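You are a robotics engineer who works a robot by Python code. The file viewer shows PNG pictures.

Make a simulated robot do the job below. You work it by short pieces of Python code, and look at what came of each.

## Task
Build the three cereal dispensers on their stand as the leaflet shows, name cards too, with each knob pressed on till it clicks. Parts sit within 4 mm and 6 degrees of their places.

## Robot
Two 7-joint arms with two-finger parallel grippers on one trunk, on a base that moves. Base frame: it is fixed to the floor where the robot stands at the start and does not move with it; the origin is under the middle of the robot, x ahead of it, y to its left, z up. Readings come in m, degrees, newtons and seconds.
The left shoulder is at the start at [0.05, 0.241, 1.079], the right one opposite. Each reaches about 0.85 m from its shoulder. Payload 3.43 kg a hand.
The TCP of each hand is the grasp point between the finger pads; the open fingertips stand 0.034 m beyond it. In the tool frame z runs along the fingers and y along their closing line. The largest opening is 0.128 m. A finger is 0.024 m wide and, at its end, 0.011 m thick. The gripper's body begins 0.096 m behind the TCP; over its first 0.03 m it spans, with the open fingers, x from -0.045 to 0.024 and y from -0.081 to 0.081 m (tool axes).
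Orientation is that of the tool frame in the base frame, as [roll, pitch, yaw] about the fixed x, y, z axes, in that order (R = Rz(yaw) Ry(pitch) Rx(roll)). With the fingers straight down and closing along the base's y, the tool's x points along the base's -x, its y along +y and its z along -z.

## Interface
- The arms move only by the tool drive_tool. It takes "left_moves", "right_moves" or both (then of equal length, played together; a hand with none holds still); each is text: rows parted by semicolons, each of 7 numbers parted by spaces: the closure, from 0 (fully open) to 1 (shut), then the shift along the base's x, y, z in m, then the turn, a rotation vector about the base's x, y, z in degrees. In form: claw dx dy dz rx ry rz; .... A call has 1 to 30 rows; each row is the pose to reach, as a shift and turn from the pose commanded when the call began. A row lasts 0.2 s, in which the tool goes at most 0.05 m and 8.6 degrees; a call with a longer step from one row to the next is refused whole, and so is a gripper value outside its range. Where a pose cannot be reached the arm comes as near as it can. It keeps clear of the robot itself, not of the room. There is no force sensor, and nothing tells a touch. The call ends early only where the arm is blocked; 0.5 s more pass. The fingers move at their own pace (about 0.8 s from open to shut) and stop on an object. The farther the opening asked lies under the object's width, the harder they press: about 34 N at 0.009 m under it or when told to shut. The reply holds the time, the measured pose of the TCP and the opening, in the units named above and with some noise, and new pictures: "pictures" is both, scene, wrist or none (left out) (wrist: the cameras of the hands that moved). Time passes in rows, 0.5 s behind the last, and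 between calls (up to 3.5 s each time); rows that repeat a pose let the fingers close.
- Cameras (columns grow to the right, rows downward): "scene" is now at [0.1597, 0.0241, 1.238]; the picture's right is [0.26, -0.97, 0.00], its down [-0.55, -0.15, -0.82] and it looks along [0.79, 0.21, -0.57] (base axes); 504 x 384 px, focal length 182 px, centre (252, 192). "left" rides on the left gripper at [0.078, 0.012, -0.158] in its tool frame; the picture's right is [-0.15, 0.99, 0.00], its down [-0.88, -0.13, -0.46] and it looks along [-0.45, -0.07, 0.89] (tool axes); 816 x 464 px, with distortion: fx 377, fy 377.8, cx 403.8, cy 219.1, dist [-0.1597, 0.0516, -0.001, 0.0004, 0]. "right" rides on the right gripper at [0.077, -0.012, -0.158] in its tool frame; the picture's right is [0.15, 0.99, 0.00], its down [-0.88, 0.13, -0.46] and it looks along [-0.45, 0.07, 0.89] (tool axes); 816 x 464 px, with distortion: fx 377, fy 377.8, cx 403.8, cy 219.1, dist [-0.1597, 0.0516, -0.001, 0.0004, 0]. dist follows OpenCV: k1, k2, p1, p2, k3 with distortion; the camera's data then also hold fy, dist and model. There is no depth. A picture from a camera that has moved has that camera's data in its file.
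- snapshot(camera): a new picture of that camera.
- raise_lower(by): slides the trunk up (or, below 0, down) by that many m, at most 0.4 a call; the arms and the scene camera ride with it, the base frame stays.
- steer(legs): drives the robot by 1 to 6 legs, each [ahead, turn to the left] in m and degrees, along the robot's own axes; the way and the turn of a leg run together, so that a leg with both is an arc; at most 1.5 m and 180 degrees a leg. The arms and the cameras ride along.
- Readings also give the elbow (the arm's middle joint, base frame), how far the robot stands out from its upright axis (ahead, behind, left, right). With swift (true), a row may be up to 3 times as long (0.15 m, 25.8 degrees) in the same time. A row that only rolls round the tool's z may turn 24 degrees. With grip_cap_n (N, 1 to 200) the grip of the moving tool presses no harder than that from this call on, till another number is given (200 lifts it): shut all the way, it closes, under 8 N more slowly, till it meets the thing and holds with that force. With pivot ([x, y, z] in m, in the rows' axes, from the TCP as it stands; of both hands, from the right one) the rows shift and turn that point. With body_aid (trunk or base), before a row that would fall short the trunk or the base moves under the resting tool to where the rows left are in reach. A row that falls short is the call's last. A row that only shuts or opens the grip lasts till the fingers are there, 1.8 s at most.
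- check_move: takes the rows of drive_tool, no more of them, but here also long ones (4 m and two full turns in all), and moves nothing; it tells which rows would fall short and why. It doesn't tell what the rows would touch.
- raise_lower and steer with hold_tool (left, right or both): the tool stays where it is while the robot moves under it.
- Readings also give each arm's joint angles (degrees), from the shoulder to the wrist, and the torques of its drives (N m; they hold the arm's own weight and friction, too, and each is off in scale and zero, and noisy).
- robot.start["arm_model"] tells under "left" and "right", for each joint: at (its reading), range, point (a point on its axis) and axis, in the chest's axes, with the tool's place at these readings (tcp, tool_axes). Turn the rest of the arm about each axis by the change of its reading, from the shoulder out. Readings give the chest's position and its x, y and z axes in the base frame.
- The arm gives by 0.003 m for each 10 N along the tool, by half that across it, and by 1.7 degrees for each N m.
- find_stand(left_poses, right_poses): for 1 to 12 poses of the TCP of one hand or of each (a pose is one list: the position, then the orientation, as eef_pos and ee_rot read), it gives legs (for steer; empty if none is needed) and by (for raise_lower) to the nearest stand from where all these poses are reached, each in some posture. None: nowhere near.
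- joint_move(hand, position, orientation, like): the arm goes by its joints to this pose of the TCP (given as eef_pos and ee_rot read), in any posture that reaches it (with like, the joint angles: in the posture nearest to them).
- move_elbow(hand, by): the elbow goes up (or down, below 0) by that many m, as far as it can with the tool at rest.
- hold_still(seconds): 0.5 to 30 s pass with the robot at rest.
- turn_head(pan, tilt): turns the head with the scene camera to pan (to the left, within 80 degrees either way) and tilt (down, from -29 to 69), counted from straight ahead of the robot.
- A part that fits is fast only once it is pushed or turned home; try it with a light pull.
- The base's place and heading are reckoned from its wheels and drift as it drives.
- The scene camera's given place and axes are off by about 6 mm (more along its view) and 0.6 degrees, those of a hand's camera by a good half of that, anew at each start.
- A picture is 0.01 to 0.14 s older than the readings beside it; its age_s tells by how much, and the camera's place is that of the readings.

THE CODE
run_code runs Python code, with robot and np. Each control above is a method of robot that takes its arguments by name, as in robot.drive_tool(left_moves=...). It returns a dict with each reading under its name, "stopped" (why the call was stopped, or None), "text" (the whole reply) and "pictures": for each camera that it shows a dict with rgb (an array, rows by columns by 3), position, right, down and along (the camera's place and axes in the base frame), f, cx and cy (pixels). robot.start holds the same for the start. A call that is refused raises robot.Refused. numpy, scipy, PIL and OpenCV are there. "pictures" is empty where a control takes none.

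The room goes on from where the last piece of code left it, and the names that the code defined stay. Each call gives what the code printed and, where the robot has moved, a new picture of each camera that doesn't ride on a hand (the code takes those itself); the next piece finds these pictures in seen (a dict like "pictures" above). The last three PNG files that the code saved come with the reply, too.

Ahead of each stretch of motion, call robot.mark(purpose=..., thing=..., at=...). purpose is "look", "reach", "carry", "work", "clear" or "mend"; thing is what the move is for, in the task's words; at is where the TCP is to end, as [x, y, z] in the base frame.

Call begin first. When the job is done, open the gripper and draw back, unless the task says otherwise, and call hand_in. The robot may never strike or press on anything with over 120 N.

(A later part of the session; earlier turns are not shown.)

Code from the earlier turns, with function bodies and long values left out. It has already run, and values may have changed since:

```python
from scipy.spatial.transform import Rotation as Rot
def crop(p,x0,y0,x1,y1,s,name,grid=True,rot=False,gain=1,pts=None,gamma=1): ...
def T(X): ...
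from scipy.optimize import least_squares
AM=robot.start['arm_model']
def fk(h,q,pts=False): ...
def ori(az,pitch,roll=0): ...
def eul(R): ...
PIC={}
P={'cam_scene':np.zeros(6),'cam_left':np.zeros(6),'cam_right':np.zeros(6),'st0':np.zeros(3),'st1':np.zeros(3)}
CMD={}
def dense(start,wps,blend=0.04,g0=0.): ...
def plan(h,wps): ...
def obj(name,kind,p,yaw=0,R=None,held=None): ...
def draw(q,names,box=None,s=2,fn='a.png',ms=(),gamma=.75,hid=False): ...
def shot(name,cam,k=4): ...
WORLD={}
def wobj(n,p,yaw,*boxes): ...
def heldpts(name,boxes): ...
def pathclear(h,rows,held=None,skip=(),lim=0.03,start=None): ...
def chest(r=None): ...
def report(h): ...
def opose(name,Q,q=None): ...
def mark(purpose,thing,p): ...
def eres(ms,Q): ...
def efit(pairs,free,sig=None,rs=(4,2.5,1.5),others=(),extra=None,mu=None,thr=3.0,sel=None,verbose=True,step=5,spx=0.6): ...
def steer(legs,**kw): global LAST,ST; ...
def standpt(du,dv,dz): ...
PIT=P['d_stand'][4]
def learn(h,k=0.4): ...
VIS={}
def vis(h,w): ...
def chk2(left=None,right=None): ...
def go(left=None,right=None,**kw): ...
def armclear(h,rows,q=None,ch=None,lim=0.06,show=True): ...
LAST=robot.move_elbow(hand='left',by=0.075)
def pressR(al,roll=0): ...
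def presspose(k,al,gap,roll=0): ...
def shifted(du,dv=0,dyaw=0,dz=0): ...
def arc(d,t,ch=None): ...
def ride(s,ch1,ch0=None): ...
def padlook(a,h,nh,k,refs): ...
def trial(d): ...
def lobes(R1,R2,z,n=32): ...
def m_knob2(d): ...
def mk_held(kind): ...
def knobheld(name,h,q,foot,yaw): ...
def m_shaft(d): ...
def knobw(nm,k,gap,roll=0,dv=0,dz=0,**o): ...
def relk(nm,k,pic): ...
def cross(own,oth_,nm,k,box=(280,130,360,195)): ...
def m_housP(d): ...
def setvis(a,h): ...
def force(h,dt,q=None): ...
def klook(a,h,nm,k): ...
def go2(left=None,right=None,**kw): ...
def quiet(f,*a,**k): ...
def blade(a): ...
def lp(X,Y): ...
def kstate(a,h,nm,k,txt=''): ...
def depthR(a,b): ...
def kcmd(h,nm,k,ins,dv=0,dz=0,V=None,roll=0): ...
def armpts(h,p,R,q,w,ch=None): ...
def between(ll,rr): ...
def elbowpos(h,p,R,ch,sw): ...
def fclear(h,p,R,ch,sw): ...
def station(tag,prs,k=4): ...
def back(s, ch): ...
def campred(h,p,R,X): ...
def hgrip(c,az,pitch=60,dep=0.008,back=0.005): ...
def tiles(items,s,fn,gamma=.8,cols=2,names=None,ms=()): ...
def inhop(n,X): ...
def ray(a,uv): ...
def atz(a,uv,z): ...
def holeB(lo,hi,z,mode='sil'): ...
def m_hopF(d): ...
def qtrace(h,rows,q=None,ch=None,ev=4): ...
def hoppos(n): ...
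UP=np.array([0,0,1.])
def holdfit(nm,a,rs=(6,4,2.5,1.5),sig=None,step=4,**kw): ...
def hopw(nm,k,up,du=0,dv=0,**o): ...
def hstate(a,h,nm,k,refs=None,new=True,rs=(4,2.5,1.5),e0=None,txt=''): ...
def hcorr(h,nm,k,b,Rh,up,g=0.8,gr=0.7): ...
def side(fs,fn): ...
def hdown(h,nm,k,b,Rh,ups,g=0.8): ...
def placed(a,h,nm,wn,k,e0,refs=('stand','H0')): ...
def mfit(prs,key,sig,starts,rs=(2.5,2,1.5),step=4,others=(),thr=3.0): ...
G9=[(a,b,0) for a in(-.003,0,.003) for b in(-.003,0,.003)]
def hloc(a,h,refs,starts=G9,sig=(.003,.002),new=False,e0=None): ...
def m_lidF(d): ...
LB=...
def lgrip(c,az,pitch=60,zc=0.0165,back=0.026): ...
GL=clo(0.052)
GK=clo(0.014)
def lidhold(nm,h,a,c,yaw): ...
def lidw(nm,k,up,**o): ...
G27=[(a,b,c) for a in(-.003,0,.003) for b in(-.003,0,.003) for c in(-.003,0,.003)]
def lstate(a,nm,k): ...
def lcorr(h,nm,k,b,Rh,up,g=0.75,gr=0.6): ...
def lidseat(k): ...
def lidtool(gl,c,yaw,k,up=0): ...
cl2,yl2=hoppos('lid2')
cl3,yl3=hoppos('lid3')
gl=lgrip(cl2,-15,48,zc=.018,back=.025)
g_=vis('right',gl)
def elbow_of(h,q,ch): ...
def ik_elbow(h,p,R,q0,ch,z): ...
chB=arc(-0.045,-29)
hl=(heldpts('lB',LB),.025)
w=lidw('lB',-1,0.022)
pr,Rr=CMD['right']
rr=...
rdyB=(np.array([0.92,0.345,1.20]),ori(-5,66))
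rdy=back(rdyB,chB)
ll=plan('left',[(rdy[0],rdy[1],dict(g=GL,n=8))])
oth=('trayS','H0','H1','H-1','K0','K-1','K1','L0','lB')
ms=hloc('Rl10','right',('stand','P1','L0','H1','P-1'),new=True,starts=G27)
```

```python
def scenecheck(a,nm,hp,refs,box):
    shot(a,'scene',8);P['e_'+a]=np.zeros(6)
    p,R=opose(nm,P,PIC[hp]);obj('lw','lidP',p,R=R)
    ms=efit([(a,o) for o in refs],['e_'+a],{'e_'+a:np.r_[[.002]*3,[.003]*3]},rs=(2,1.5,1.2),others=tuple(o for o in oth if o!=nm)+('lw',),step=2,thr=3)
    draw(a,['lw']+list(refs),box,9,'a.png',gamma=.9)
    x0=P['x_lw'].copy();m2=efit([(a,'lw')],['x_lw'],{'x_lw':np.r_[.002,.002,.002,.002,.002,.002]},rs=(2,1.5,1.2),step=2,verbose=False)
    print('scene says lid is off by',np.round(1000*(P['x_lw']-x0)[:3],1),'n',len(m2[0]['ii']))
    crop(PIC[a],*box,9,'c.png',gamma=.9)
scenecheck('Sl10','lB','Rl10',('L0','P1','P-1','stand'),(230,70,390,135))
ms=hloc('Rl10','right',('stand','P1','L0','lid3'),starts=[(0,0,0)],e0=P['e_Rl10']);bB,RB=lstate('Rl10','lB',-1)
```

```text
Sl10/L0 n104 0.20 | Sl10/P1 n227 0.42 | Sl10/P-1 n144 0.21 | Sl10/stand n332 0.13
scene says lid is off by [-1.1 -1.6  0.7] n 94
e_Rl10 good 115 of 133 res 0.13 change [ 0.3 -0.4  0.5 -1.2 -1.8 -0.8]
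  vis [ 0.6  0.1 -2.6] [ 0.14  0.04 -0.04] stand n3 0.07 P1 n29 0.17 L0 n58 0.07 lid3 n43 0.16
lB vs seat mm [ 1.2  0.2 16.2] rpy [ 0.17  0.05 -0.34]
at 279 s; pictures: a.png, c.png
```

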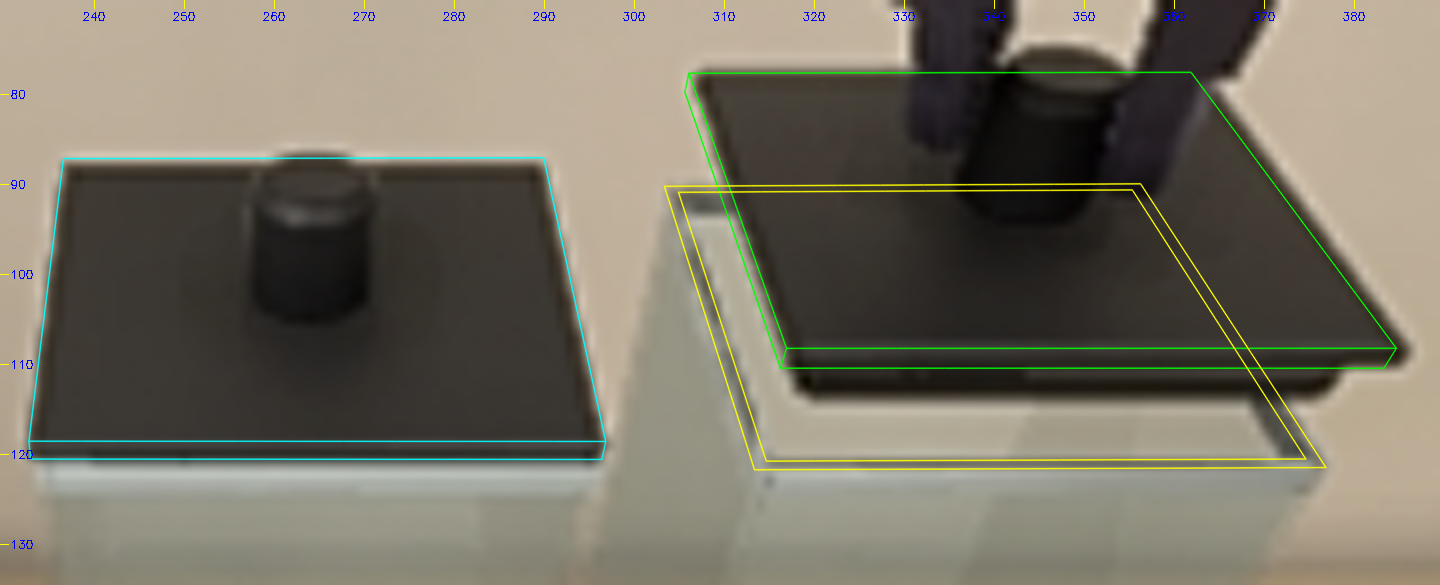

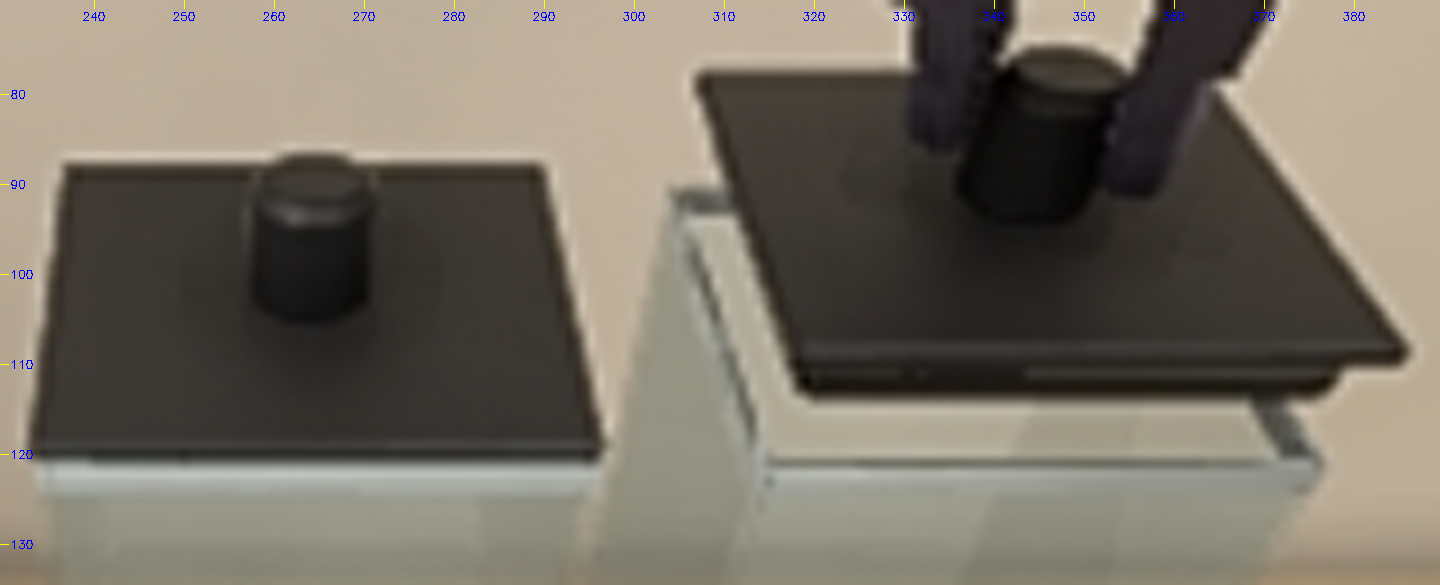

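```python
def jointlid(hp,sp,nm,k,hrefs,srefs,h='right'):
    p,R=opose(nm,P,PIC[hp]);obj('lw','lidP',p,R=R);e=['e_'+hp,'e_'+sp]
    prs=[(hp,o) for o in hrefs+('lw',)]+[(sp,o) for o in srefs+('lw',)]
    ms=efit(prs,e+['x_lw'],{e[0]:np.r_[[.003]*3,[.002]*3],e[1]:np.r_[[.003]*3,[.004]*3],'x_lw':np.r_[[.004]*3,.002,.002,.01]},rs=(2,1.5,1.2),others=tuple(o for o in oth if o!=nm)+('lw',),step=2.5,thr=3,verbose=False)
    print(' '.join('%s/%s n%d %.2f'%(m['q']['name'],m['name'],len(x),np.median(np.abs(x))) for m,x in zip(ms,eres(ms,P))));setvis(hp,h);print('vis',np.round(1000*VIS[h][0],1))
    return lstate(hp,nm,k)
bB,RB=jointlid('Rl10','Sl10','lB',-1,('P1','L0','lid3'),('L0','P-1','P1','stand'))
bB,RB=jointlid('Rl10','Sl10','lB',-1,('P1','L0','lid3'),('L0','P-1'))
draw('Sl10',['lw','L0','P-1'],(230,70,390,135),9,'a.png',gamma=.9)
```

```text
Rl10/P1 n47 0.21 Rl10/L0 n94 0.21 Rl10/lid3 n63 0.12 Rl10/lw n165 0.04 Sl10/L0 n83 0.19 Sl10/P-1 n115 0.16 Sl10/P1 n176 0.41 Sl10/stand n261 0.16 Sl10/lw n73 0.36
vis [ 0.2 -0.2 -1.4]
lB vs seat mm [ 0.8 -0.1 17.3] rpy [ 0.13  0.04 -0.34]
Rl10/P1 n47 0.23 Rl10/L0 n95 0.17 Rl10/lid3 n62 0.12 Rl10/lw n166 0.04 Sl10/L0 n83 0.21 Sl10/P-1 n114 0.13 Sl10/lw n73 0.35
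vis [ 0.4 -0.1 -1.9]
lB vs seat mm [ 1.  -0.  16.8] rpy [ 0.15  0.04 -0.34]
at 279 s; pictures: a.png
```

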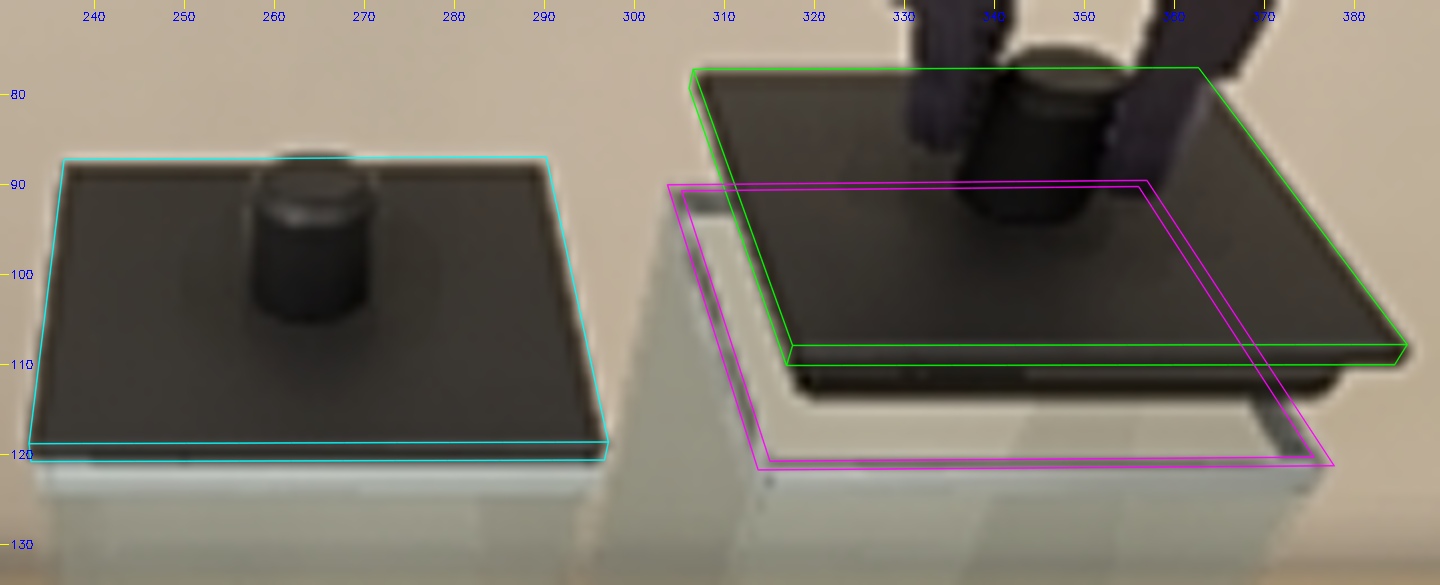

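```python
tqR=np.array(LAST['right_joint torques'])
bb=bB+[0.0002,-0.0009,0]
go2(right=[lcorr('right','lB',-1,bb,RB,u,g=.9,gr=.6) for u in(0.0135,0.0095,0.006)])
ms=hloc('Rl11','right',('stand','P1','L0','lid3'),new=True,starts=G9,e0=P['e_Rl10'])
m2=holdfit('lB','Rl11',rs=(2.5,2,1.5),sig=np.r_[[.001]*3,.002,.002,.01],step=3)
bB,RB=lstate('Rl11','lB',-1);print(force('right',np.array(LAST['right_joint torques'])-tqR))
shot('Sl11','scene',8);crop(PIC['Sl11'],230,70,390,135,9,'c.png',gamma=.9)
```

```text
right at [ 0.7975 -0.0273  1.1643] err mm [ 1.4  0.7 -3.1] deg [-0.28 -0.01 -0.63] w 0.0246 
   q [133.6, 24.3, -102.1, 114.7, 90.7, -100.2, -65.7] tq [8.18, 0.45, 4.05, -3.97, -0.9, -0.18, 0.13] elbow [ 0.6096 -0.2451  1.3704] chest z 1.1741 stopped: None
e_Rl11 good 110 of 130 res 0.11 change [ 0.7  0.   0.1  0.1 -0.3 -2.9]
  vis [ 0.1 -0.7 -1.9] [0.1  0.06 0.13] stand n4 0.03 P1 n30 0.17 L0 n67 0.09 lid3 n29 0.11
lB in tool [-10.8  -0.6  39.6] moved [-0.   0.  -0.1] turned [0.07 0.04 0.03] n 138 res 0.05
lB vs seat mm [0.3 0.7 6.2] rpy [-0.22  0.01 -0.3 ]
[ 0.9 -0.3 -0.2]
at 280 s; pictures: scene, c.png
```

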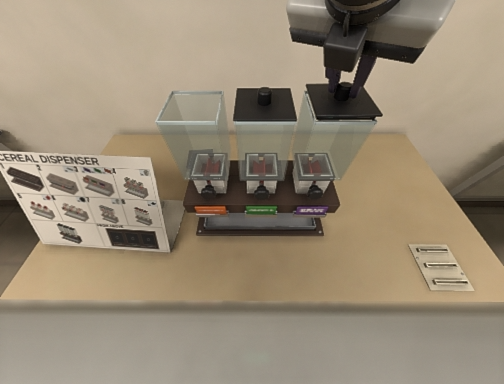

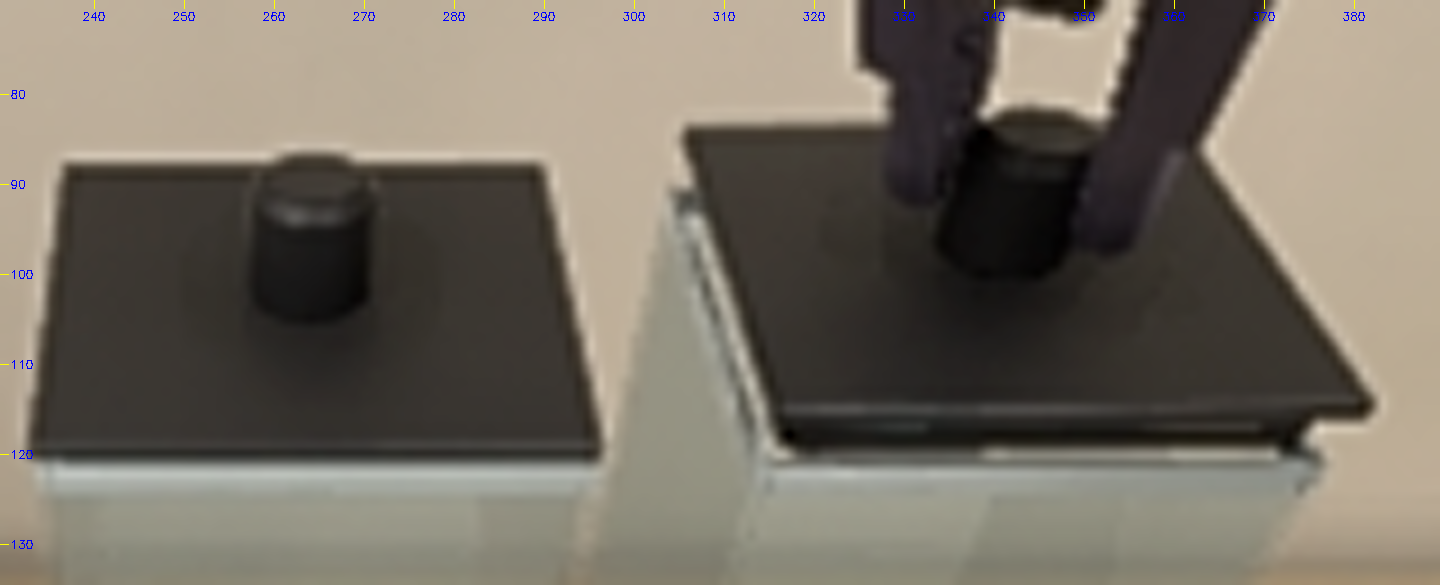

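```python
bb=bB*[1,0,1]+[0,0.0002,0.001]
go2(right=[lcorr('right','lB',-1,bb,RB,u,g=.7,gr=.5) for u in(0.0035,-0.0003)])
ms=hloc('Rl12','right',('stand','P1','L0','lid3'),new=True,starts=G9,e0=P['e_Rl11'])
m2=holdfit('lB','Rl12',rs=(2.5,2,1.5),sig=np.r_[[.001]*3,.002,.002,.01],step=3)
bB,RB=lstate('Rl12','lB',-1);print(force('right',np.array(LAST['right_joint torques'])-tqR))
shot('Sl12','scene',8);crop(PIC['Sl12'],230,70,390,135,9,'c.png',gamma=.9)
```

```text
right at [ 0.7953 -0.0271  1.157 ] err mm [-0.6  1.2 -2.9] deg [-0.4   0.01 -0.27] w 0.0246 
   q [133.0, 24.4, -102.3, 115.8, 90.0, -99.7, -64.8] tq [8.5, 0.15, 4.54, -3.62, -0.63, -0.28, 0.17] elbow [ 0.613  -0.241   1.3675] chest z 1.1741 stopped: None
e_Rl12 good 117 of 132 res 0.12 change [-1.2 -0.9  0.1  0.4 -0.4  0.9]
  vis [ 1.6  0.1 -1.9] [0.12 0.02 0.09] stand n5 0.15 P1 n39 0.17 L0 n64 0.10 lid3 n24 0.12
lB in tool [-10.8  -0.5  39.6] moved [-0.  0. -0.] turned [0.07 0.04 0.03] n 138 res 0.05
lB vs seat mm [-0.4  1.8 -1.1] rpy [-0.17 -0.08  0.2 ]
[-1.4  0.1  0.8]
at 281 s; pictures: scene, c.png
```

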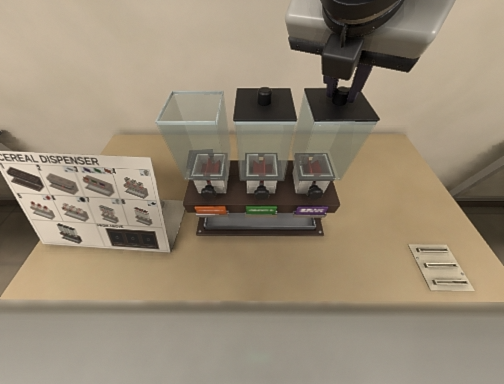

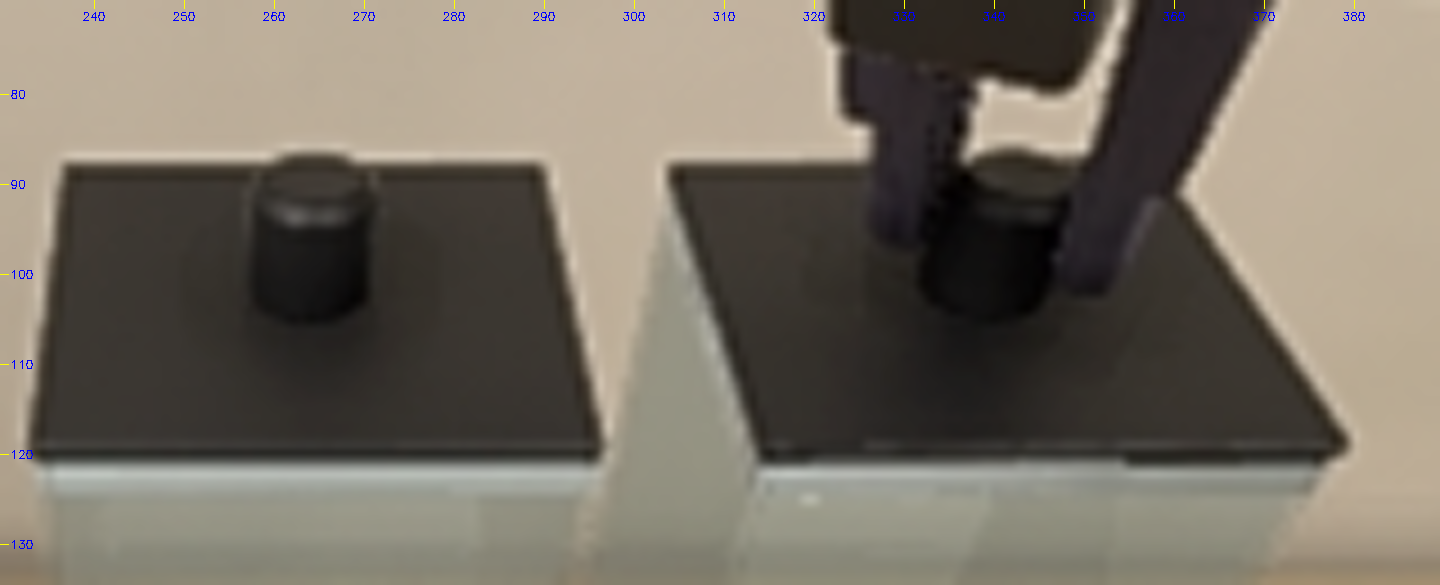

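```python
pr,Rr=CMD['right'];pr=pr+[0.0006,-0.001,-0.0007]
mark('clear','lid',pr)
go2(right=[(pr,Rr,GK),(pr,Rr,GL)])
ms=hloc('Rl13','right',('stand','P1','L0','lid3'),new=True,starts=G9,e0=P['e_Rl12'])
p,R=opose('lB',P,PIC['Rl13']);obj('L-1','lidP',p,eul(R)[2])
ms=efit([('Rl13','L-1')],['x_L-1'],{'x_L-1':np.r_[[.002]*3,.002,.002,.02]},rs=(4,2.5,1.5),step=3)
print('vs nominal',np.round(1000*(P['x_L-1'][:3]-standpt(0,-PIT,0)),1),'vs hopper',np.round(1000*(P['x_L-1'][:3]-P['x_P-1'][:3]),1))
wobj('L-1',P['x_L-1'][:3],0,*LB)
shot('Sl13','scene',8);crop(PIC['Sl13'],230,70,390,135,9,'c.png',gamma=.9)
c,A=chest()
parkR=(c+A@[0.42,-0.33,0.03],ori(-20,56))
rr=plan('right',[(pr+[-0.012,0.007,0.032],Rr,dict(v=.02)),(pr+[-0.025,-0.04,0.062],Rr),parkR])
pathclear('right',rr,lim=.05);armclear('right',rr);print(parkR[0],ride(parkR,chB)[0],chk2(right=rr))
```

```text
right at [ 0.7965 -0.0274  1.1581] err mm [ 0.1  1.8 -1.2] deg [-0.26 -0.04 -0.21] w 0.0516 
   q [133.0, 24.6, -102.4, 115.9, 90.0, -99.7, -64.9] tq [8.81, 0.32, 4.47, -3.26, -0.66, -0.2, 0.21] elbow [ 0.6142 -0.2468  1.3703] chest z 1.1741 stopped: None
e_Rl13 good 112 of 120 res 0.15 change [ 0.6  0.9  1.1 -0.9  2.1  0.8]
  vis [ 0.5 -0.6 -3.2] [0.04 0.1  0.01] stand n3 1.14 P1 n40 0.22 L0 n53 0.11 lid3 n24 0.06
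Rl13/L-1 n112 0.09
x_L-1 [ 0.8133 -0.0371  1.1176] rpy [ 0.05 -0.01  0.34] sd [0.1 0.1 0.2 1.9 2.  1.9]
vs nominal [ -1.5   1.7 235.8] vs hopper [0.4 0.4 3.7]
clear: fing-L-1 8mm@0, fing-P-1 21mm@0, fing-L0 48mm@0, fing-P0 50mm@0
arm right ikerr 0.0 end q [ 140.   66.  -98.  121.   93. -102. -109.] elbow [ 0.495 -0.404  1.282] | 
[ 0.768  -0.216   1.2041] [ 0.5144 -0.3689  1.2041] True
at 282 s; pictures: scene, c.png
```

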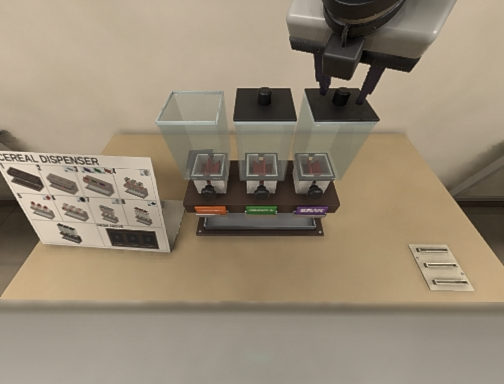

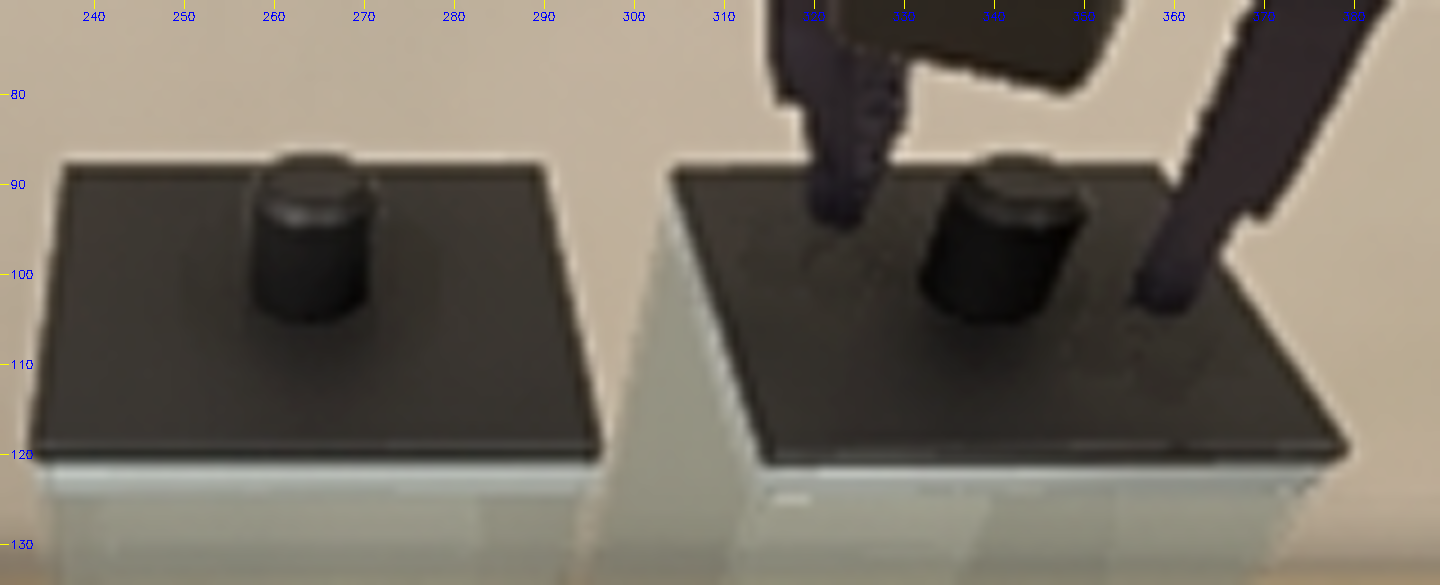

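```python
rr=plan('right',[(pr+[-0.012,0.007,0.032],Rr,dict(v=.02)),(pr+[-0.02,-0.07,0.06],ori(-26,52))])
pathclear('right',rr,lim=.05)
mark('clear','lid',rr[-1][0])
go(right=rr)
mark('reach','lid',lgrip(cl3,0,70)[0])
steer([[-0.045,-29]])
oth=('trayS','H0','H1','H-1','K0','K-1','K1','L0','L-1')
station('l14',[('Sl14','stand'),('Sl14','L0'),('Sl14','L-1'),('Ll14','lid3'),('Ll14','stand'),('Ll14','P1')])
draw('Ll14',['lid3','P1','stand','L0'],s=1.5,fn='a.png');report('right');report('left')
```

```text
clear: fing-L-1 8mm@0, fing-P-1 21mm@0, fing-L0 48mm@0, fing-P0 50mm@0
right at [ 0.776  -0.0978  1.2184] err mm [-0.5  1.5 -0.8] deg [-0.25 -0.35 -0.17] w 0.0516 
   q [138.7, 41.6, -96.8, 117.5, 95.6, -102.9, -83.8] tq [7.38, -1.54, 3.95, -4.28, -0.79, -0.12, 0.2] elbow [ 0.5627 -0.3247  1.3551] chest z 1.1742 stopped: None
base [0.3048 0.1239 1.1743] [ -0.0151  -0.0166 -29.0746] None [0.472, 0.28, 0.597, 0.493] 284.9
Sl14/stand n133 0.20 | Sl14/L0 n36 0.24 | Sl14/L-1 n34 0.62 | Ll14/lid3 n72 0.34 | Ll14/stand n83 0.15 | Ll14/P1 n46 0.10
st8 [-0.0012  0.0059  0.0057] sd [0.9 0.9 1.6]
[('e_Ll14', array([ 2. , -1. ,  0.5, -3.3, -4.3, -2. ])), ('e_Sl14', array([-1.6,  2.1,  0.5,  0.2, -1.3, -0.8]))]
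[0.303  0.1221 1.1743] [ -0.0151  -0.0166 -28.7941]
right at [ 0.5755 -0.2725  1.2175] err mm [ 0.3  1.5 -0.8] deg [-0.39 -0.19 -0.17] w 0.0516 
   q [138.5, 41.5, -96.8, 117.2, 95.8, -103.0, -84.0] tq [7.41, -1.65, 4.04, -4.09, -0.66, -0.09, 0.22] elbow [ 0.2816 -0.3638  1.3566] chest z 1.1743 stopped: None
left at [0.9157 0.3467 1.2023] err mm [-2.3  4.   2.2] deg [-0.15 -0.01 -0.13] w 0.0519 
   q [117.5, 76.6, -75.3, 96.8, 84.5, -112.8, -140.8] tq [8.63, -4.76, 4.58, 0.91, -0.28, 0.34, -0.15] elbow [0.6789 0.524  1.2206] chest z 1.1743 stopped: None
at 285 s; pictures: scene, a.png
```

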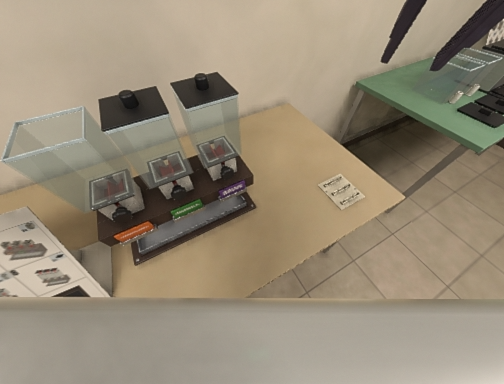

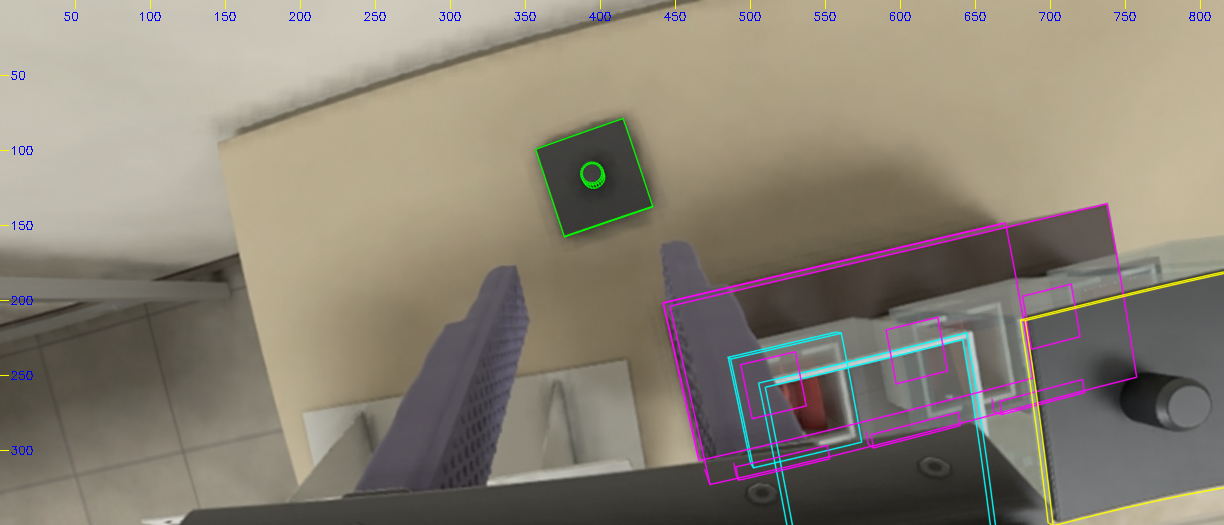

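```python
ms=hloc('Ll14','left',('stand','P1','L0','lid3'),starts=G27)
qL=np.array(LAST['left_joint angles']);ch=chest();z0=elbow_of('left',qL,ch)[2];print(z0)
for az,pt in((-5,70),(-5,76),(5,76)):
    g3=lgrip(cl3,az,pt);r1=plan('left',[((1.03,0.355,1.07),g3[1]),(g3[0]+0.09*UP,g3[1]),(g3[0]+0.028*UP,g3[1],dict(v=.026)),g3]);pl=lidtool(g3,cl3,yl3,1,0)
    r2=dense(g3,[((1.03,0.35,1.08),g3[1]),(pl[0]+[.11,.05,.05],pl[1]),(pl[0]+0.02*UP,pl[1]),pl],g0=GK)
    print(az,pt,chk2(left=r1),chk2(left=r1+r2));pathclear('left',r1,lim=.08)
    for dz in(0,0.04,0.06):
        qe=ik_elbow('left',*CMD['left'],qL,ch,z0+dz) if dz else qL
        print('  dz',dz,np.round(qe),end=' ');q1=armclear('left',r1,qe,lim=.1);print('      ',end='');armclear('left',r2,q1,lim=.1)
```

```text
e_Ll14 good 244 of 290 res 0.23 change [-0.6 -1.4 -0.9 -4.9  0.2 -3.3]
  vis [0.7 0.4 0.9] [0.06 0.26 0.21] stand n95 0.19 P1 n58 0.11 L0 n54 0.35 lid3 n83 0.30
1.2205891043307076
-5 70 True True
clear: fing-lid3 6mm@11, fing-table 20mm@11, body-stand 48mm@11
  dz 0 [ 118.   77.  -75.   97.   84. -113. -141.] arm left ikerr 0.0 end q [  71.   63.  -95.   63.   82.  -48. -150.] elbow [0.722 0.472 1.12 ] | leaflet 22mm@11, P1 57mm@11, H1 93mm@11, stand 96mm@11
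      arm left ikerr 0.0 end q [ 115.   70.  -75.  120.   99. -112. -112.] elbow [0.697 0.505 1.233] | leaflet 46mm@0, P1 58mm@0
  dz 0.04 [ 154.   74. -121.   97.   93. -103. -140.] arm left ikerr 0.0 end q [  92.   59. -132.   63.  100.  -37. -151.] elbow [0.739 0.451 1.166] | leaflet 46mm@11, P1 52mm@11, stand 96mm@11, H1 97mm@11
      arm left ikerr 0.0 end q [ 152.   68. -118.  120.  105.  -99. -115.] elbow [0.659 0.523 1.286] | P1 56mm@0, leaflet 70mm@0
  dz 0.06 [ 167.   71. -137.   97.   97.  -98. -140.] arm left ikerr 0.0 end q [  96.   56. -141.   63.  106.  -34. -152.] elbow [0.744 0.441 1.177] | P1 50mm@11, leaflet 52mm@11, stand 96mm@11, H1 97mm@11
      arm left ikerr 0.0 end q [ 165.   65. -133.  120.  108.  -93. -116.] elbow [0.64  0.525 1.311] | P1 54mm@0, leaflet 77mm@0
-5 76 True True
clear: fing-lid3 7mm@11, fing-table 21mm@11
  dz 0 [ 118.   77.  -75.   97.   84. -113. -141.] arm left ikerr 0.0 end q [  70.   58.  -91.   54.   87.  -56. -159.] elbow [0.733 0.45  1.113] | leaflet 28mm@11, P1 56mm@11, H1 100mm@11
      arm left ikerr 0.0 end q [ 122.   68.  -84.  114.  103. -112. -114.] elbow [0.697 0.5   1.247] | leaflet 52mm@0, P1 59mm@0
  dz 0.04 [ 154.   74. -121.   97.   93. -103. -140.] arm left ikerr 0.0 end q [  88.   55. -127.   54.  109.  -45. -161.] elbow [0.748 0.432 1.155] | P1 49mm@11, leaflet 54mm@11
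      arm left ikerr 0.0 end q [ 150.   66. -118.  114.  110. -100. -118.] elbow [0.665 0.513 1.294] | P1 55mm@0, leaflet 79mm@0
  dz 0.06 [ 167.   71. -137.   97.   97.  -98. -140.] arm left ikerr 0.0 end q [  92.   53. -136.   54.  116.  -43. -163.] elbow [0.752 0.424 1.165] | P1 46mm@11, leaflet 60mm@11
      arm left ikerr 0.0 end q [ 162.   62. -133.  114.  113.  -94. -120.] elbow [0.646 0.514 1.32 ] | P1 52mm@0, leaflet 87mm@0
5 76 True True
clear: fing-lid3 7mm@11, fing-table 21mm@11
  dz 0 [ 118.   77.  -75.   97.   84. -113. -141.] arm left ikerr 0.0 end q [  71.   57.  -92.   54.   84.  -57. -146.] elbow [0.735 0.445 1.113] | leaflet 28mm@11, P1 48mm@11, H1 93mm@11
      arm left ikerr 0.0 end q [ 125.   66.  -88.  113.  103. -112. -104.] elbow [0.698 0.495 1.257] | P1 51mm@0, leaflet 52mm@0
  dz 0.04 [ 154.   74. -121.   97.   93. -103. -140.] arm left ikerr 0.0 end q [  88.   54. -128.   54.  106.  -46. -148.] elbow [0.75  0.426 1.157] | P1 41mm@11, leaflet 55mm@11, H1 100mm@11
      arm left ikerr 0.0 end q [ 150.   64. -119.  113.  109. -101. -107.] elbow [0.667 0.506 1.302] | P1 47mm@0, leaflet 81mm@0
  dz 0.06 [ 167.   71. -137.   97.   97.  -98. -140.] arm left ikerr 0.0 end q [  92.   52. -137.   54.  113.  -43. -149.] elbow [0.754 0.417 1.167] | P1 37mm@11, leaflet 62mm@11
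      arm left ikerr 0.0 end q [ 162.   60. -133.  113.  113.  -95. -110.] elbow [0.646 0.506 1.33 ] | P1 43mm@0, leaflet 88mm@0
at 285 s; pictures: scene
```

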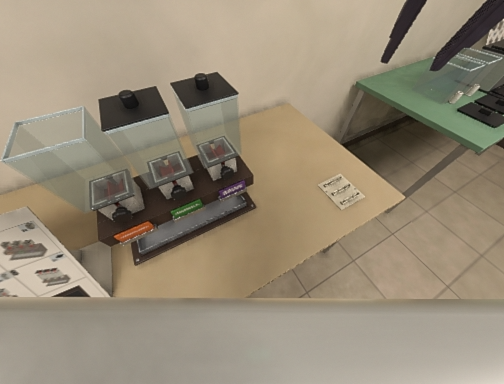

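```python
g3=lgrip(cl3,-5,74,zc=.015,back=.026)
mark('reach','lid',g3[0])
LAST=robot.move_elbow(hand='left',by=0.04);report('left')
r1=plan('left',[((1.03,0.355,1.07),g3[1]),(g3[0]+0.09*UP,g3[1]),(g3[0]+0.028*UP,g3[1],dict(v=.026))])
q1=armclear('left',r1+[(*g3,GL)],lim=.1)
if T(LAST['left_elbow'])[2]>z0+0.025:
    go(left=r1)
    armclear('left',[(*CMD['left'],GL),(*g3,GL)],lim=.1)
    ms=hloc('Ll15','left',('lid3','stand'),new=True,starts=G9,sig=(.003,.0015))
    draw('Ll15',['lid3','stand'],s=1.5,fn='b.png',gamma=.6,ms=ms)
```

```text
left at [0.9148 0.3452 1.2021] err mm [-3.3  2.4  2.1] deg [-0.38  0.03 -0.14] w 0.0519 
   q [155.5, 75.3, -120.6, 96.8, 92.8, -103.2, -140.5] tq [7.16, -10.26, 5.02, -0.41, -0.34, 0.18, -0.21] elbow [0.652  0.5386 1.2596] chest z 1.1745 stopped: None
arm left ikerr 0.0 end q [  89.   56. -129.   57.  107.  -42. -158.] elbow [0.745 0.438 1.159] | P1 51mm@12, leaflet 52mm@12
left at [1.0537 0.3534 0.8046] err mm [-0.7  2.5 -0.2] deg [-0.08  0.02  0.11] w 0.0519 
   q [89.2, 60.4, -120.9, 60.3, 99.5, -47.9, -156.0] tq [13.46, 0.4, 4.08, -0.44, -0.25, 0.24, -0.14] elbow [0.7391 0.4494 1.1615] chest z 1.1749 stopped: None
arm left ikerr 0.0 end q [  85.   58. -120.   57.  101.  -45. -157.] elbow [0.741 0.444 1.149] | leaflet 46mm@1, P1 53mm@1
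e_Ll15 good 143 of 153 res 0.24 change [-2.   2.7  1.4 -0.3  1.1  2.6]
  vis [-2.5  2.5 -0.8] [-0.09  0.04 -0.13] lid3 n134 0.25 stand n19 0.19
at 289 s; pictures: scene, b.png
```

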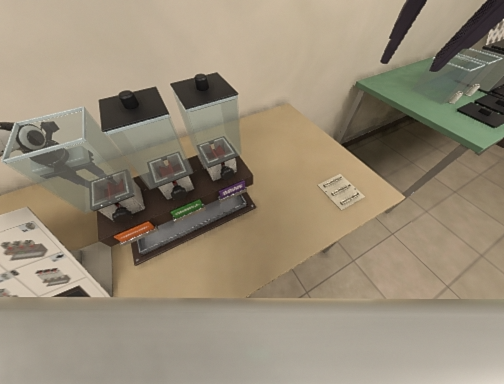

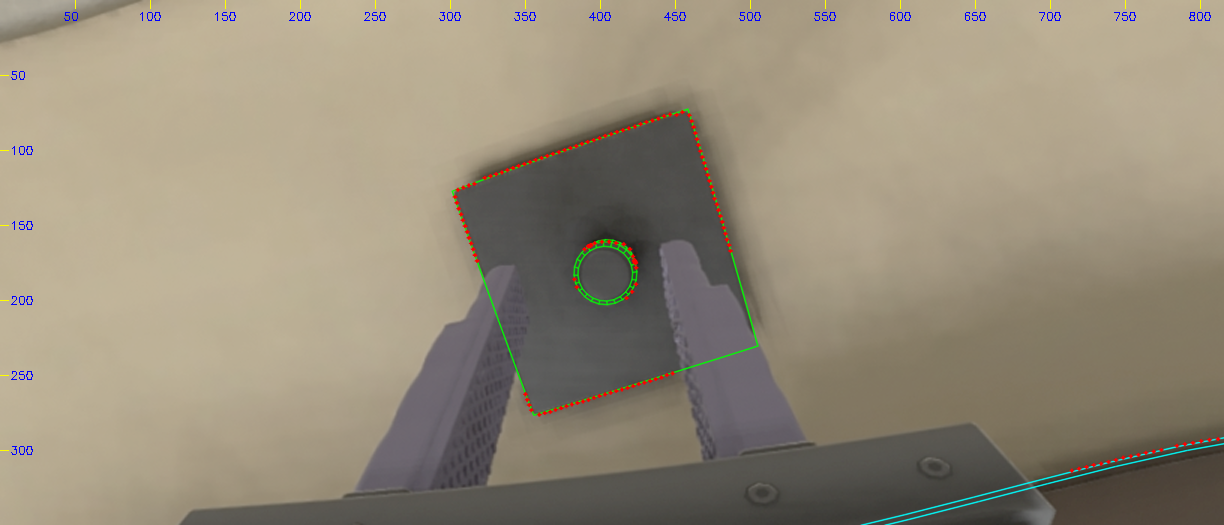

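```python
learn('left',0.7)
g_=vis('left',g3)
ll=plan('left',[(g_[0]+[0,0,0.010],g_[1],dict(v=.012)),(g_[0],g_[1],dict(v=.01))])
go(left=ll+[(g_[0],g_[1],GK)])
shot('Ll16','left');P['e_Ll16']=P['e_Ll15'].copy()
ms=lidhold('lC','left','Ll16',cl3,yl3)
draw('Ll16',['lC'],(265,50,545,300),3.4,'b.png',gamma=.55,ms=ms)
WORLD.pop('lid3');hl=(heldpts('lC',LB),.025)
w=lidw('lC',1,0.021);pl,Rl=CMD['left'];print(w[0],eul(w[1]))
ll=plan('left',[(pl+0.025*UP,Rl,dict(v=.016)),((1.03,0.35,1.07),Rl),(w[0]+[0.135,0.07,0.034],w[1]),(w[0]+[0.03,0.012,0.02],w[1],dict(v=.036)),(w[0],w[1],dict(v=.016))])
print(len(ll));pathclear('left',ll,hl,lim=.06);armclear('left',ll,lim=.1);qtrace('left',ll);print(chk2(left=ll))
```

```text
left at [1.0571 0.3494 0.7793] err mm [0.2 1.  1.7] deg [-0.13  0.23  0.08] w 0.025 
   q [84.6, 57.7, -119.5, 56.2, 101.2, -45.5, -157.3] tq [13.34, 0.69, 4.02, -0.52, -0.17, 0.2, -0.19] elbow [0.7446 0.4333 1.148 ] chest z 1.1749 stopped: None
Ll16/lx n148 0.12
x_lx [1.0623 0.3508 0.735 ] rpy [-0.    0.    5.16] sd [0.1 0.1 0.2 0.3 0.3 1.8]
lC in tool [-4.4  0.3 44. ]
[0.8069 0.2322 1.1839] [179.8418 -15.7803 -10.1273]
18
clear: held-table 6mm@0, held-P1 13mm@17, fing-table 28mm@0, held-L0 31mm@17, fing-P1 34mm@17, held-P0 35mm@17
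arm left ikerr 0.0 end q [ 142.   67. -104.  112.  108. -107. -117.] elbow [0.675 0.507 1.283] | P1 53mm@0, leaflet 56mm@0
   0 [1.057 0.348 0.794] [  87.   59. -120.   58.  100.  -47. -156.] 0.0
   4 [1.043 0.349 0.946] [ 109.   68. -118.   72.   92.  -68. -152.] 0.0
   8 [1.008 0.338 1.105] [ 127.   67. -112.   75.   92.  -91. -152.] 0.0
   12 [0.918 0.289 1.211] [ 139.   64. -107.   87.   99. -107. -141.] 0.0
   16 [0.82  0.237 1.192] [ 142.   66. -104.  109.  107. -107. -119.] 0.0
   17 [0.807 0.232 1.184] [ 142.   67. -104.  112.  108. -107. -117.] 0.0
True
at 291 s; pictures: scene, b.png
```

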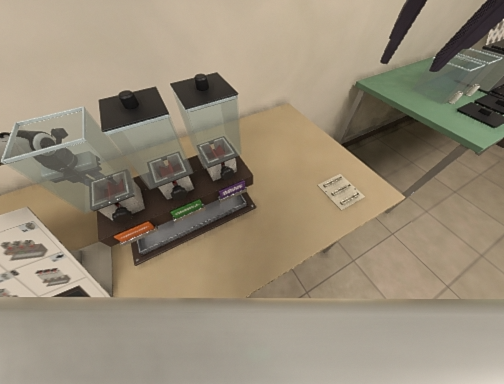

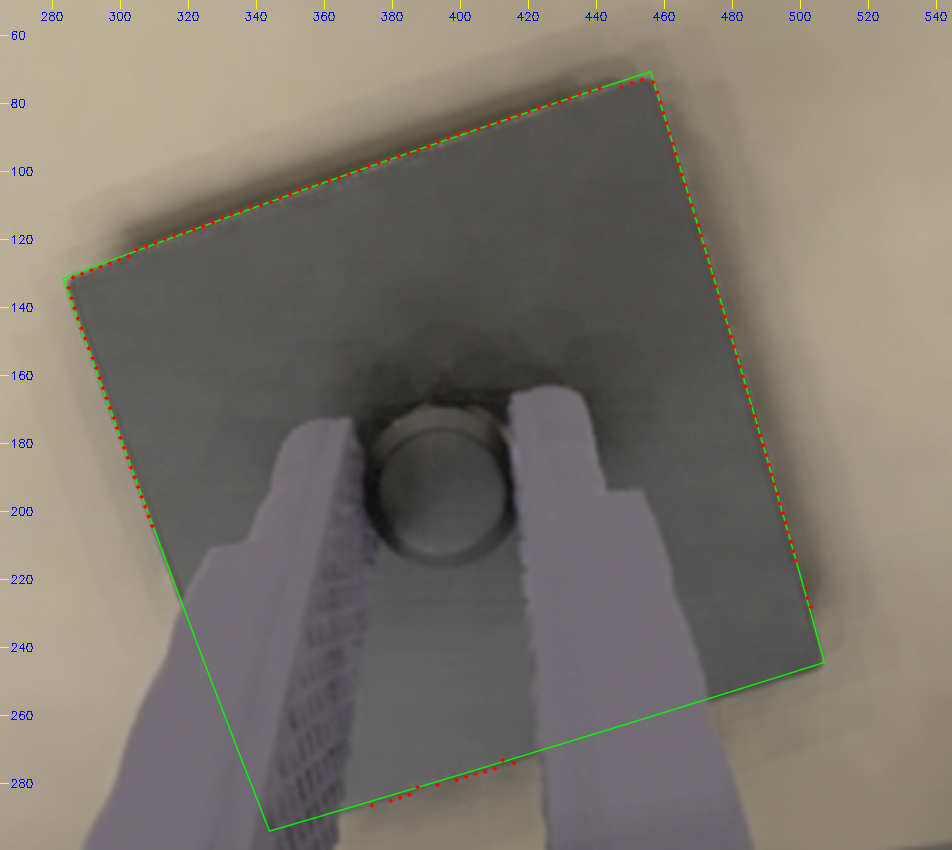

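```python
w=lidw('lC',1,0.023)
ll=plan('left',[(pl+0.025*UP,Rl,dict(v=.016)),((1.03,0.35,1.07),Rl),(w[0]+[0.135,0.07,0.034],w[1]),(w[0]+[0.03,0.012,0.02],w[1],dict(v=.036)),(w[0],w[1],dict(v=.016))])
mark('carry','lid',lidw('lC',1,0)[0])
go(left=ll)
oth=('trayS','H0','H1','H-1','K0','K-1','K1','L0','L-1','lC')
ms=hloc('Ll17','left',('stand','L0','L-1','P1'),new=True,starts=G27)
m2=holdfit('lC','Ll17',rs=(2.5,2,1.5),sig=np.r_[[.0015]*3,.003,.003,.01],step=3)
bC,RC=lstate('Ll17','lC',1)
draw('Ll17',['lC','P1','L0','L-1','stand'],s=1.5,fn='b.png',gamma=.7,ms=ms+m2)
shot('Sl17','scene',8);crop(PIC['Sl17'],0,50,180,180,8,'c.png',gamma=.9)
```

```text
left at [0.8023 0.2339 1.1856] err mm [-4.6  1.7 -0.3] deg [-0.24 -0.11  0.04] w 0.025 
   q [144.0, 67.1, -105.1, 113.1, 108.5, -106.6, -116.1] tq [7.93, -6.94, 4.84, -1.73, -0.35, 0.04, -0.15] elbow [0.6725 0.504  1.2838] chest z 1.1739 stopped: None
e_Ll17 good 154 of 160 res 0.12 change [-1.6  1.5  1.1  4.6 -0.5  0.6]
  vis [-0.3  1.9 -0.9] [-0.06 -0.25 -0.05] stand n13 0.18 L0 n145 0.12 L-1 n2 0.50
lC in tool [-5.   0.5 43.6] moved [-0.7  0.2 -0.3] turned [-0.01 -0.01  0.16] n 137 res 0.13
lC vs seat mm [-5.4  3.3 22.1] rpy [-0.26 -0.37 -0.17]
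at 295 s; pictures: scene, b.png, c.png
```

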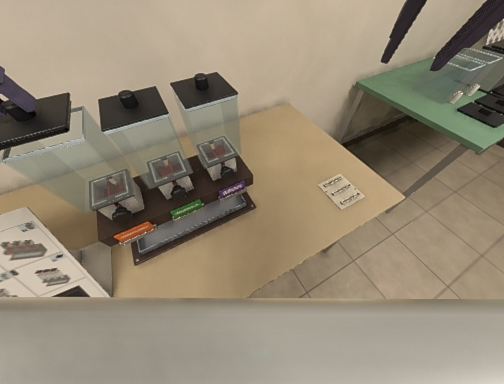

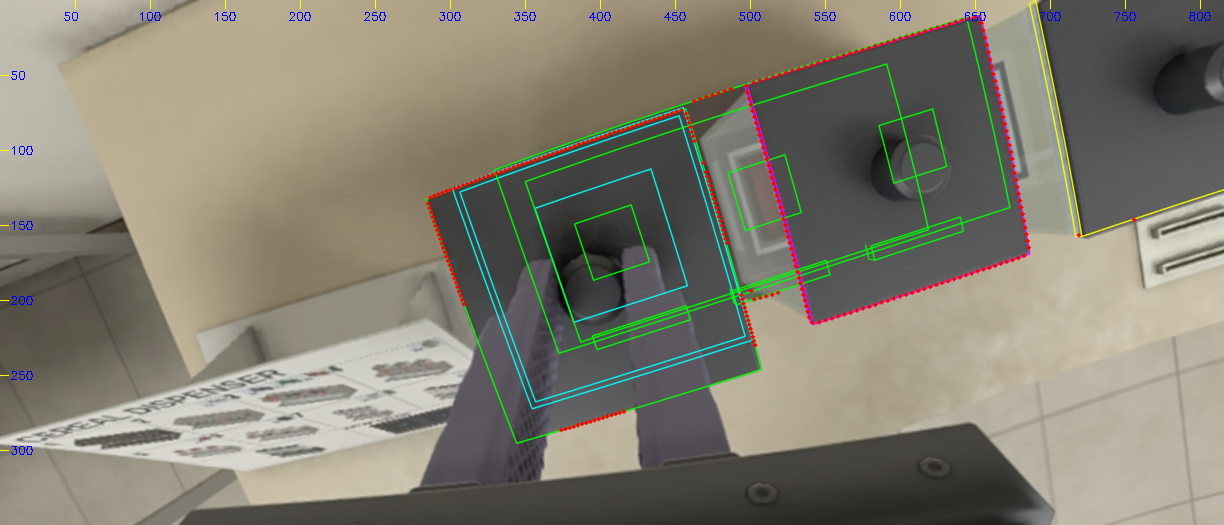

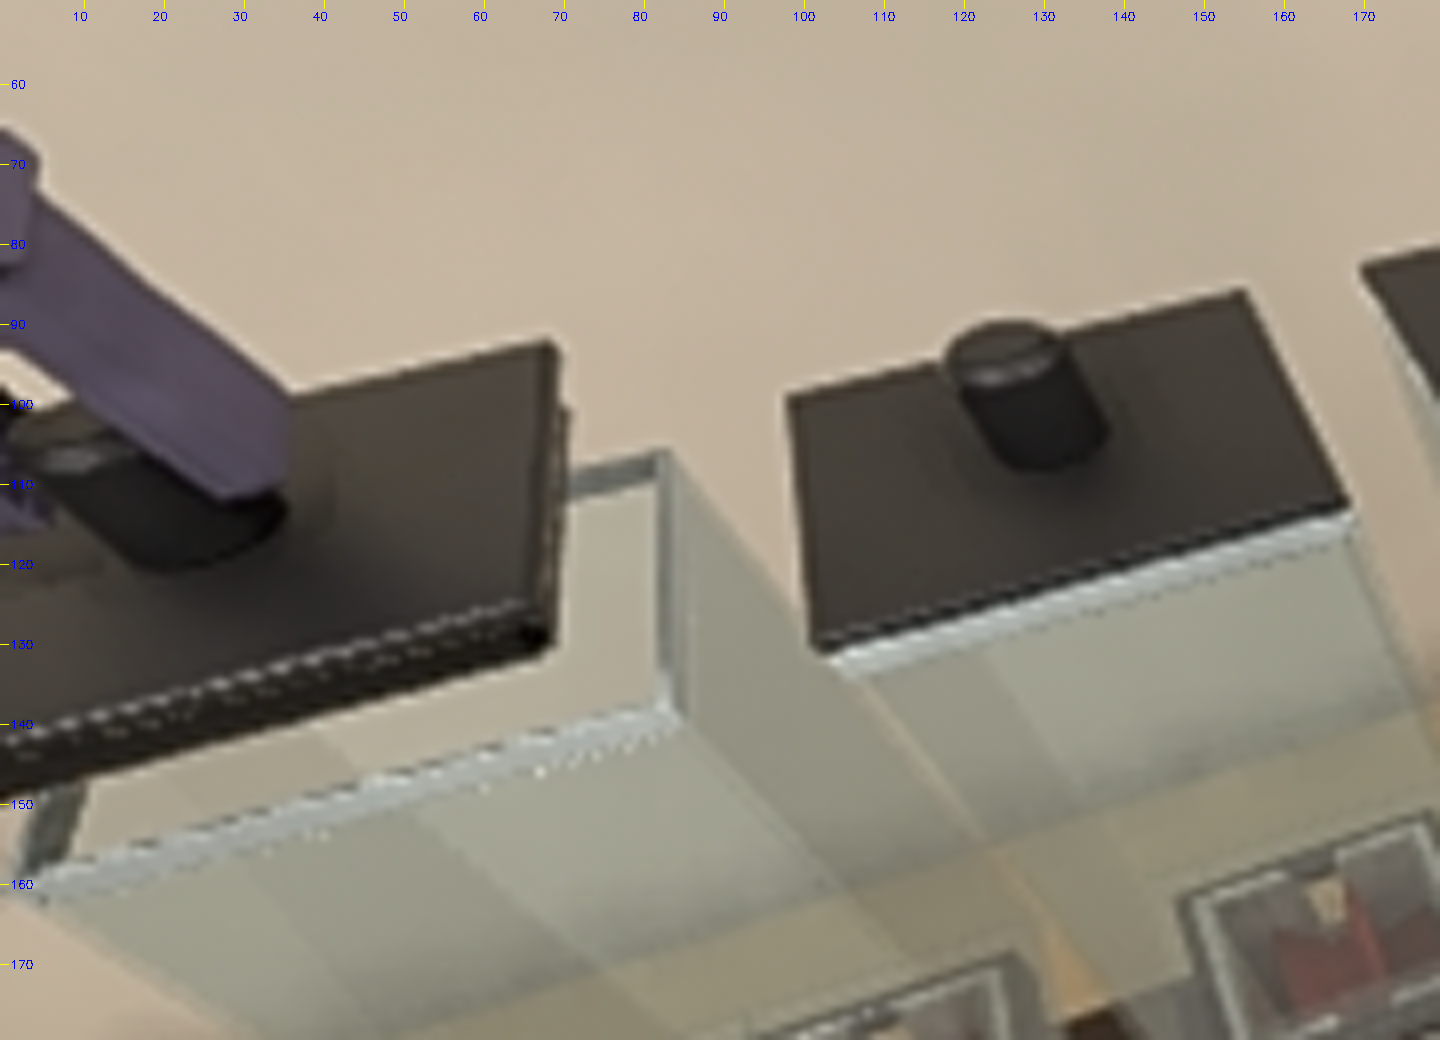

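```python
a=lcorr('left','lC',1,bC,RC,0.0155,g=.85)
go(left=plan('left',[(a[0],a[1],dict(n=2))]));tqL=np.array(LAST['left_joint torques'])
ms=hloc('Ll18','left',('stand','L0','H0'),new=True,starts=G27,e0=P['e_Ll17'])
m2=holdfit('lC','Ll18',rs=(2.5,2,1.5),sig=np.r_[[.001]*3,.002,.002,.01],step=3)
bC,RC=lstate('Ll18','lC',1)
shot('Sl18','scene',8);P['e_Sl18']=P['e_Sl14'].copy()
p,R=opose('lC',P,PIC['Ll18']);obj('lw','lidP',p,R=R)
o2=('trayS','H0','H1','H-1','K0','K-1','K1','L0','L-1','lw')
ms=efit([('Sl18',o) for o in('L0','P1','stand')],['e_Sl18'],{'e_Sl18':np.r_[[.003]*3,[.004]*3]},rs=(2,1.5,1.2),others=o2,step=2,thr=3)
draw('Sl18',['lw','P1','L0'],(0,70,180,175),8,'a.png',gamma=.9)
draw('Ll18',['lC','P1','L0','H0'],(270,0,720,310),3,'b.png',gamma=.7)
```

```text
left at [0.8092 0.232  1.1798] err mm [-2.5  2.8  0.4] deg [-0.06  0.28 -0.  ] w 0.025 
   q [142.7, 66.5, -105.6, 112.1, 107.7, -105.8, -116.8] tq [8.49, -6.4, 4.98, -1.31, -0.52, 0.11, -0.14] elbow [0.6758 0.5022 1.282 ] chest z 1.1739 stopped: None
e_Ll18 good 244 of 251 res 0.09 change [ 1.4 -0.5 -1.3 -0.9 -1.3 -0.8]
  vis [-0.1  0.6  0.3] [ 0.03 -0.23 -0.02] stand n52 0.12 L0 n147 0.09 H0 n52 0.08
lC in tool [-4.7  1.2 42.6] moved [ 0.3  0.7 -1. ] turned [0.27 0.96 0.08] n 150 res 0.22
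lC vs seat mm [ 1.1 -0.2 18.3] rpy [ 0.27 -0.72 -0.08]
Sl18/L0 n88 0.15 | Sl18/P1 n120 0.26 | Sl18/stand n330 0.16
at 296 s; pictures: scene, a.png, b.png
```

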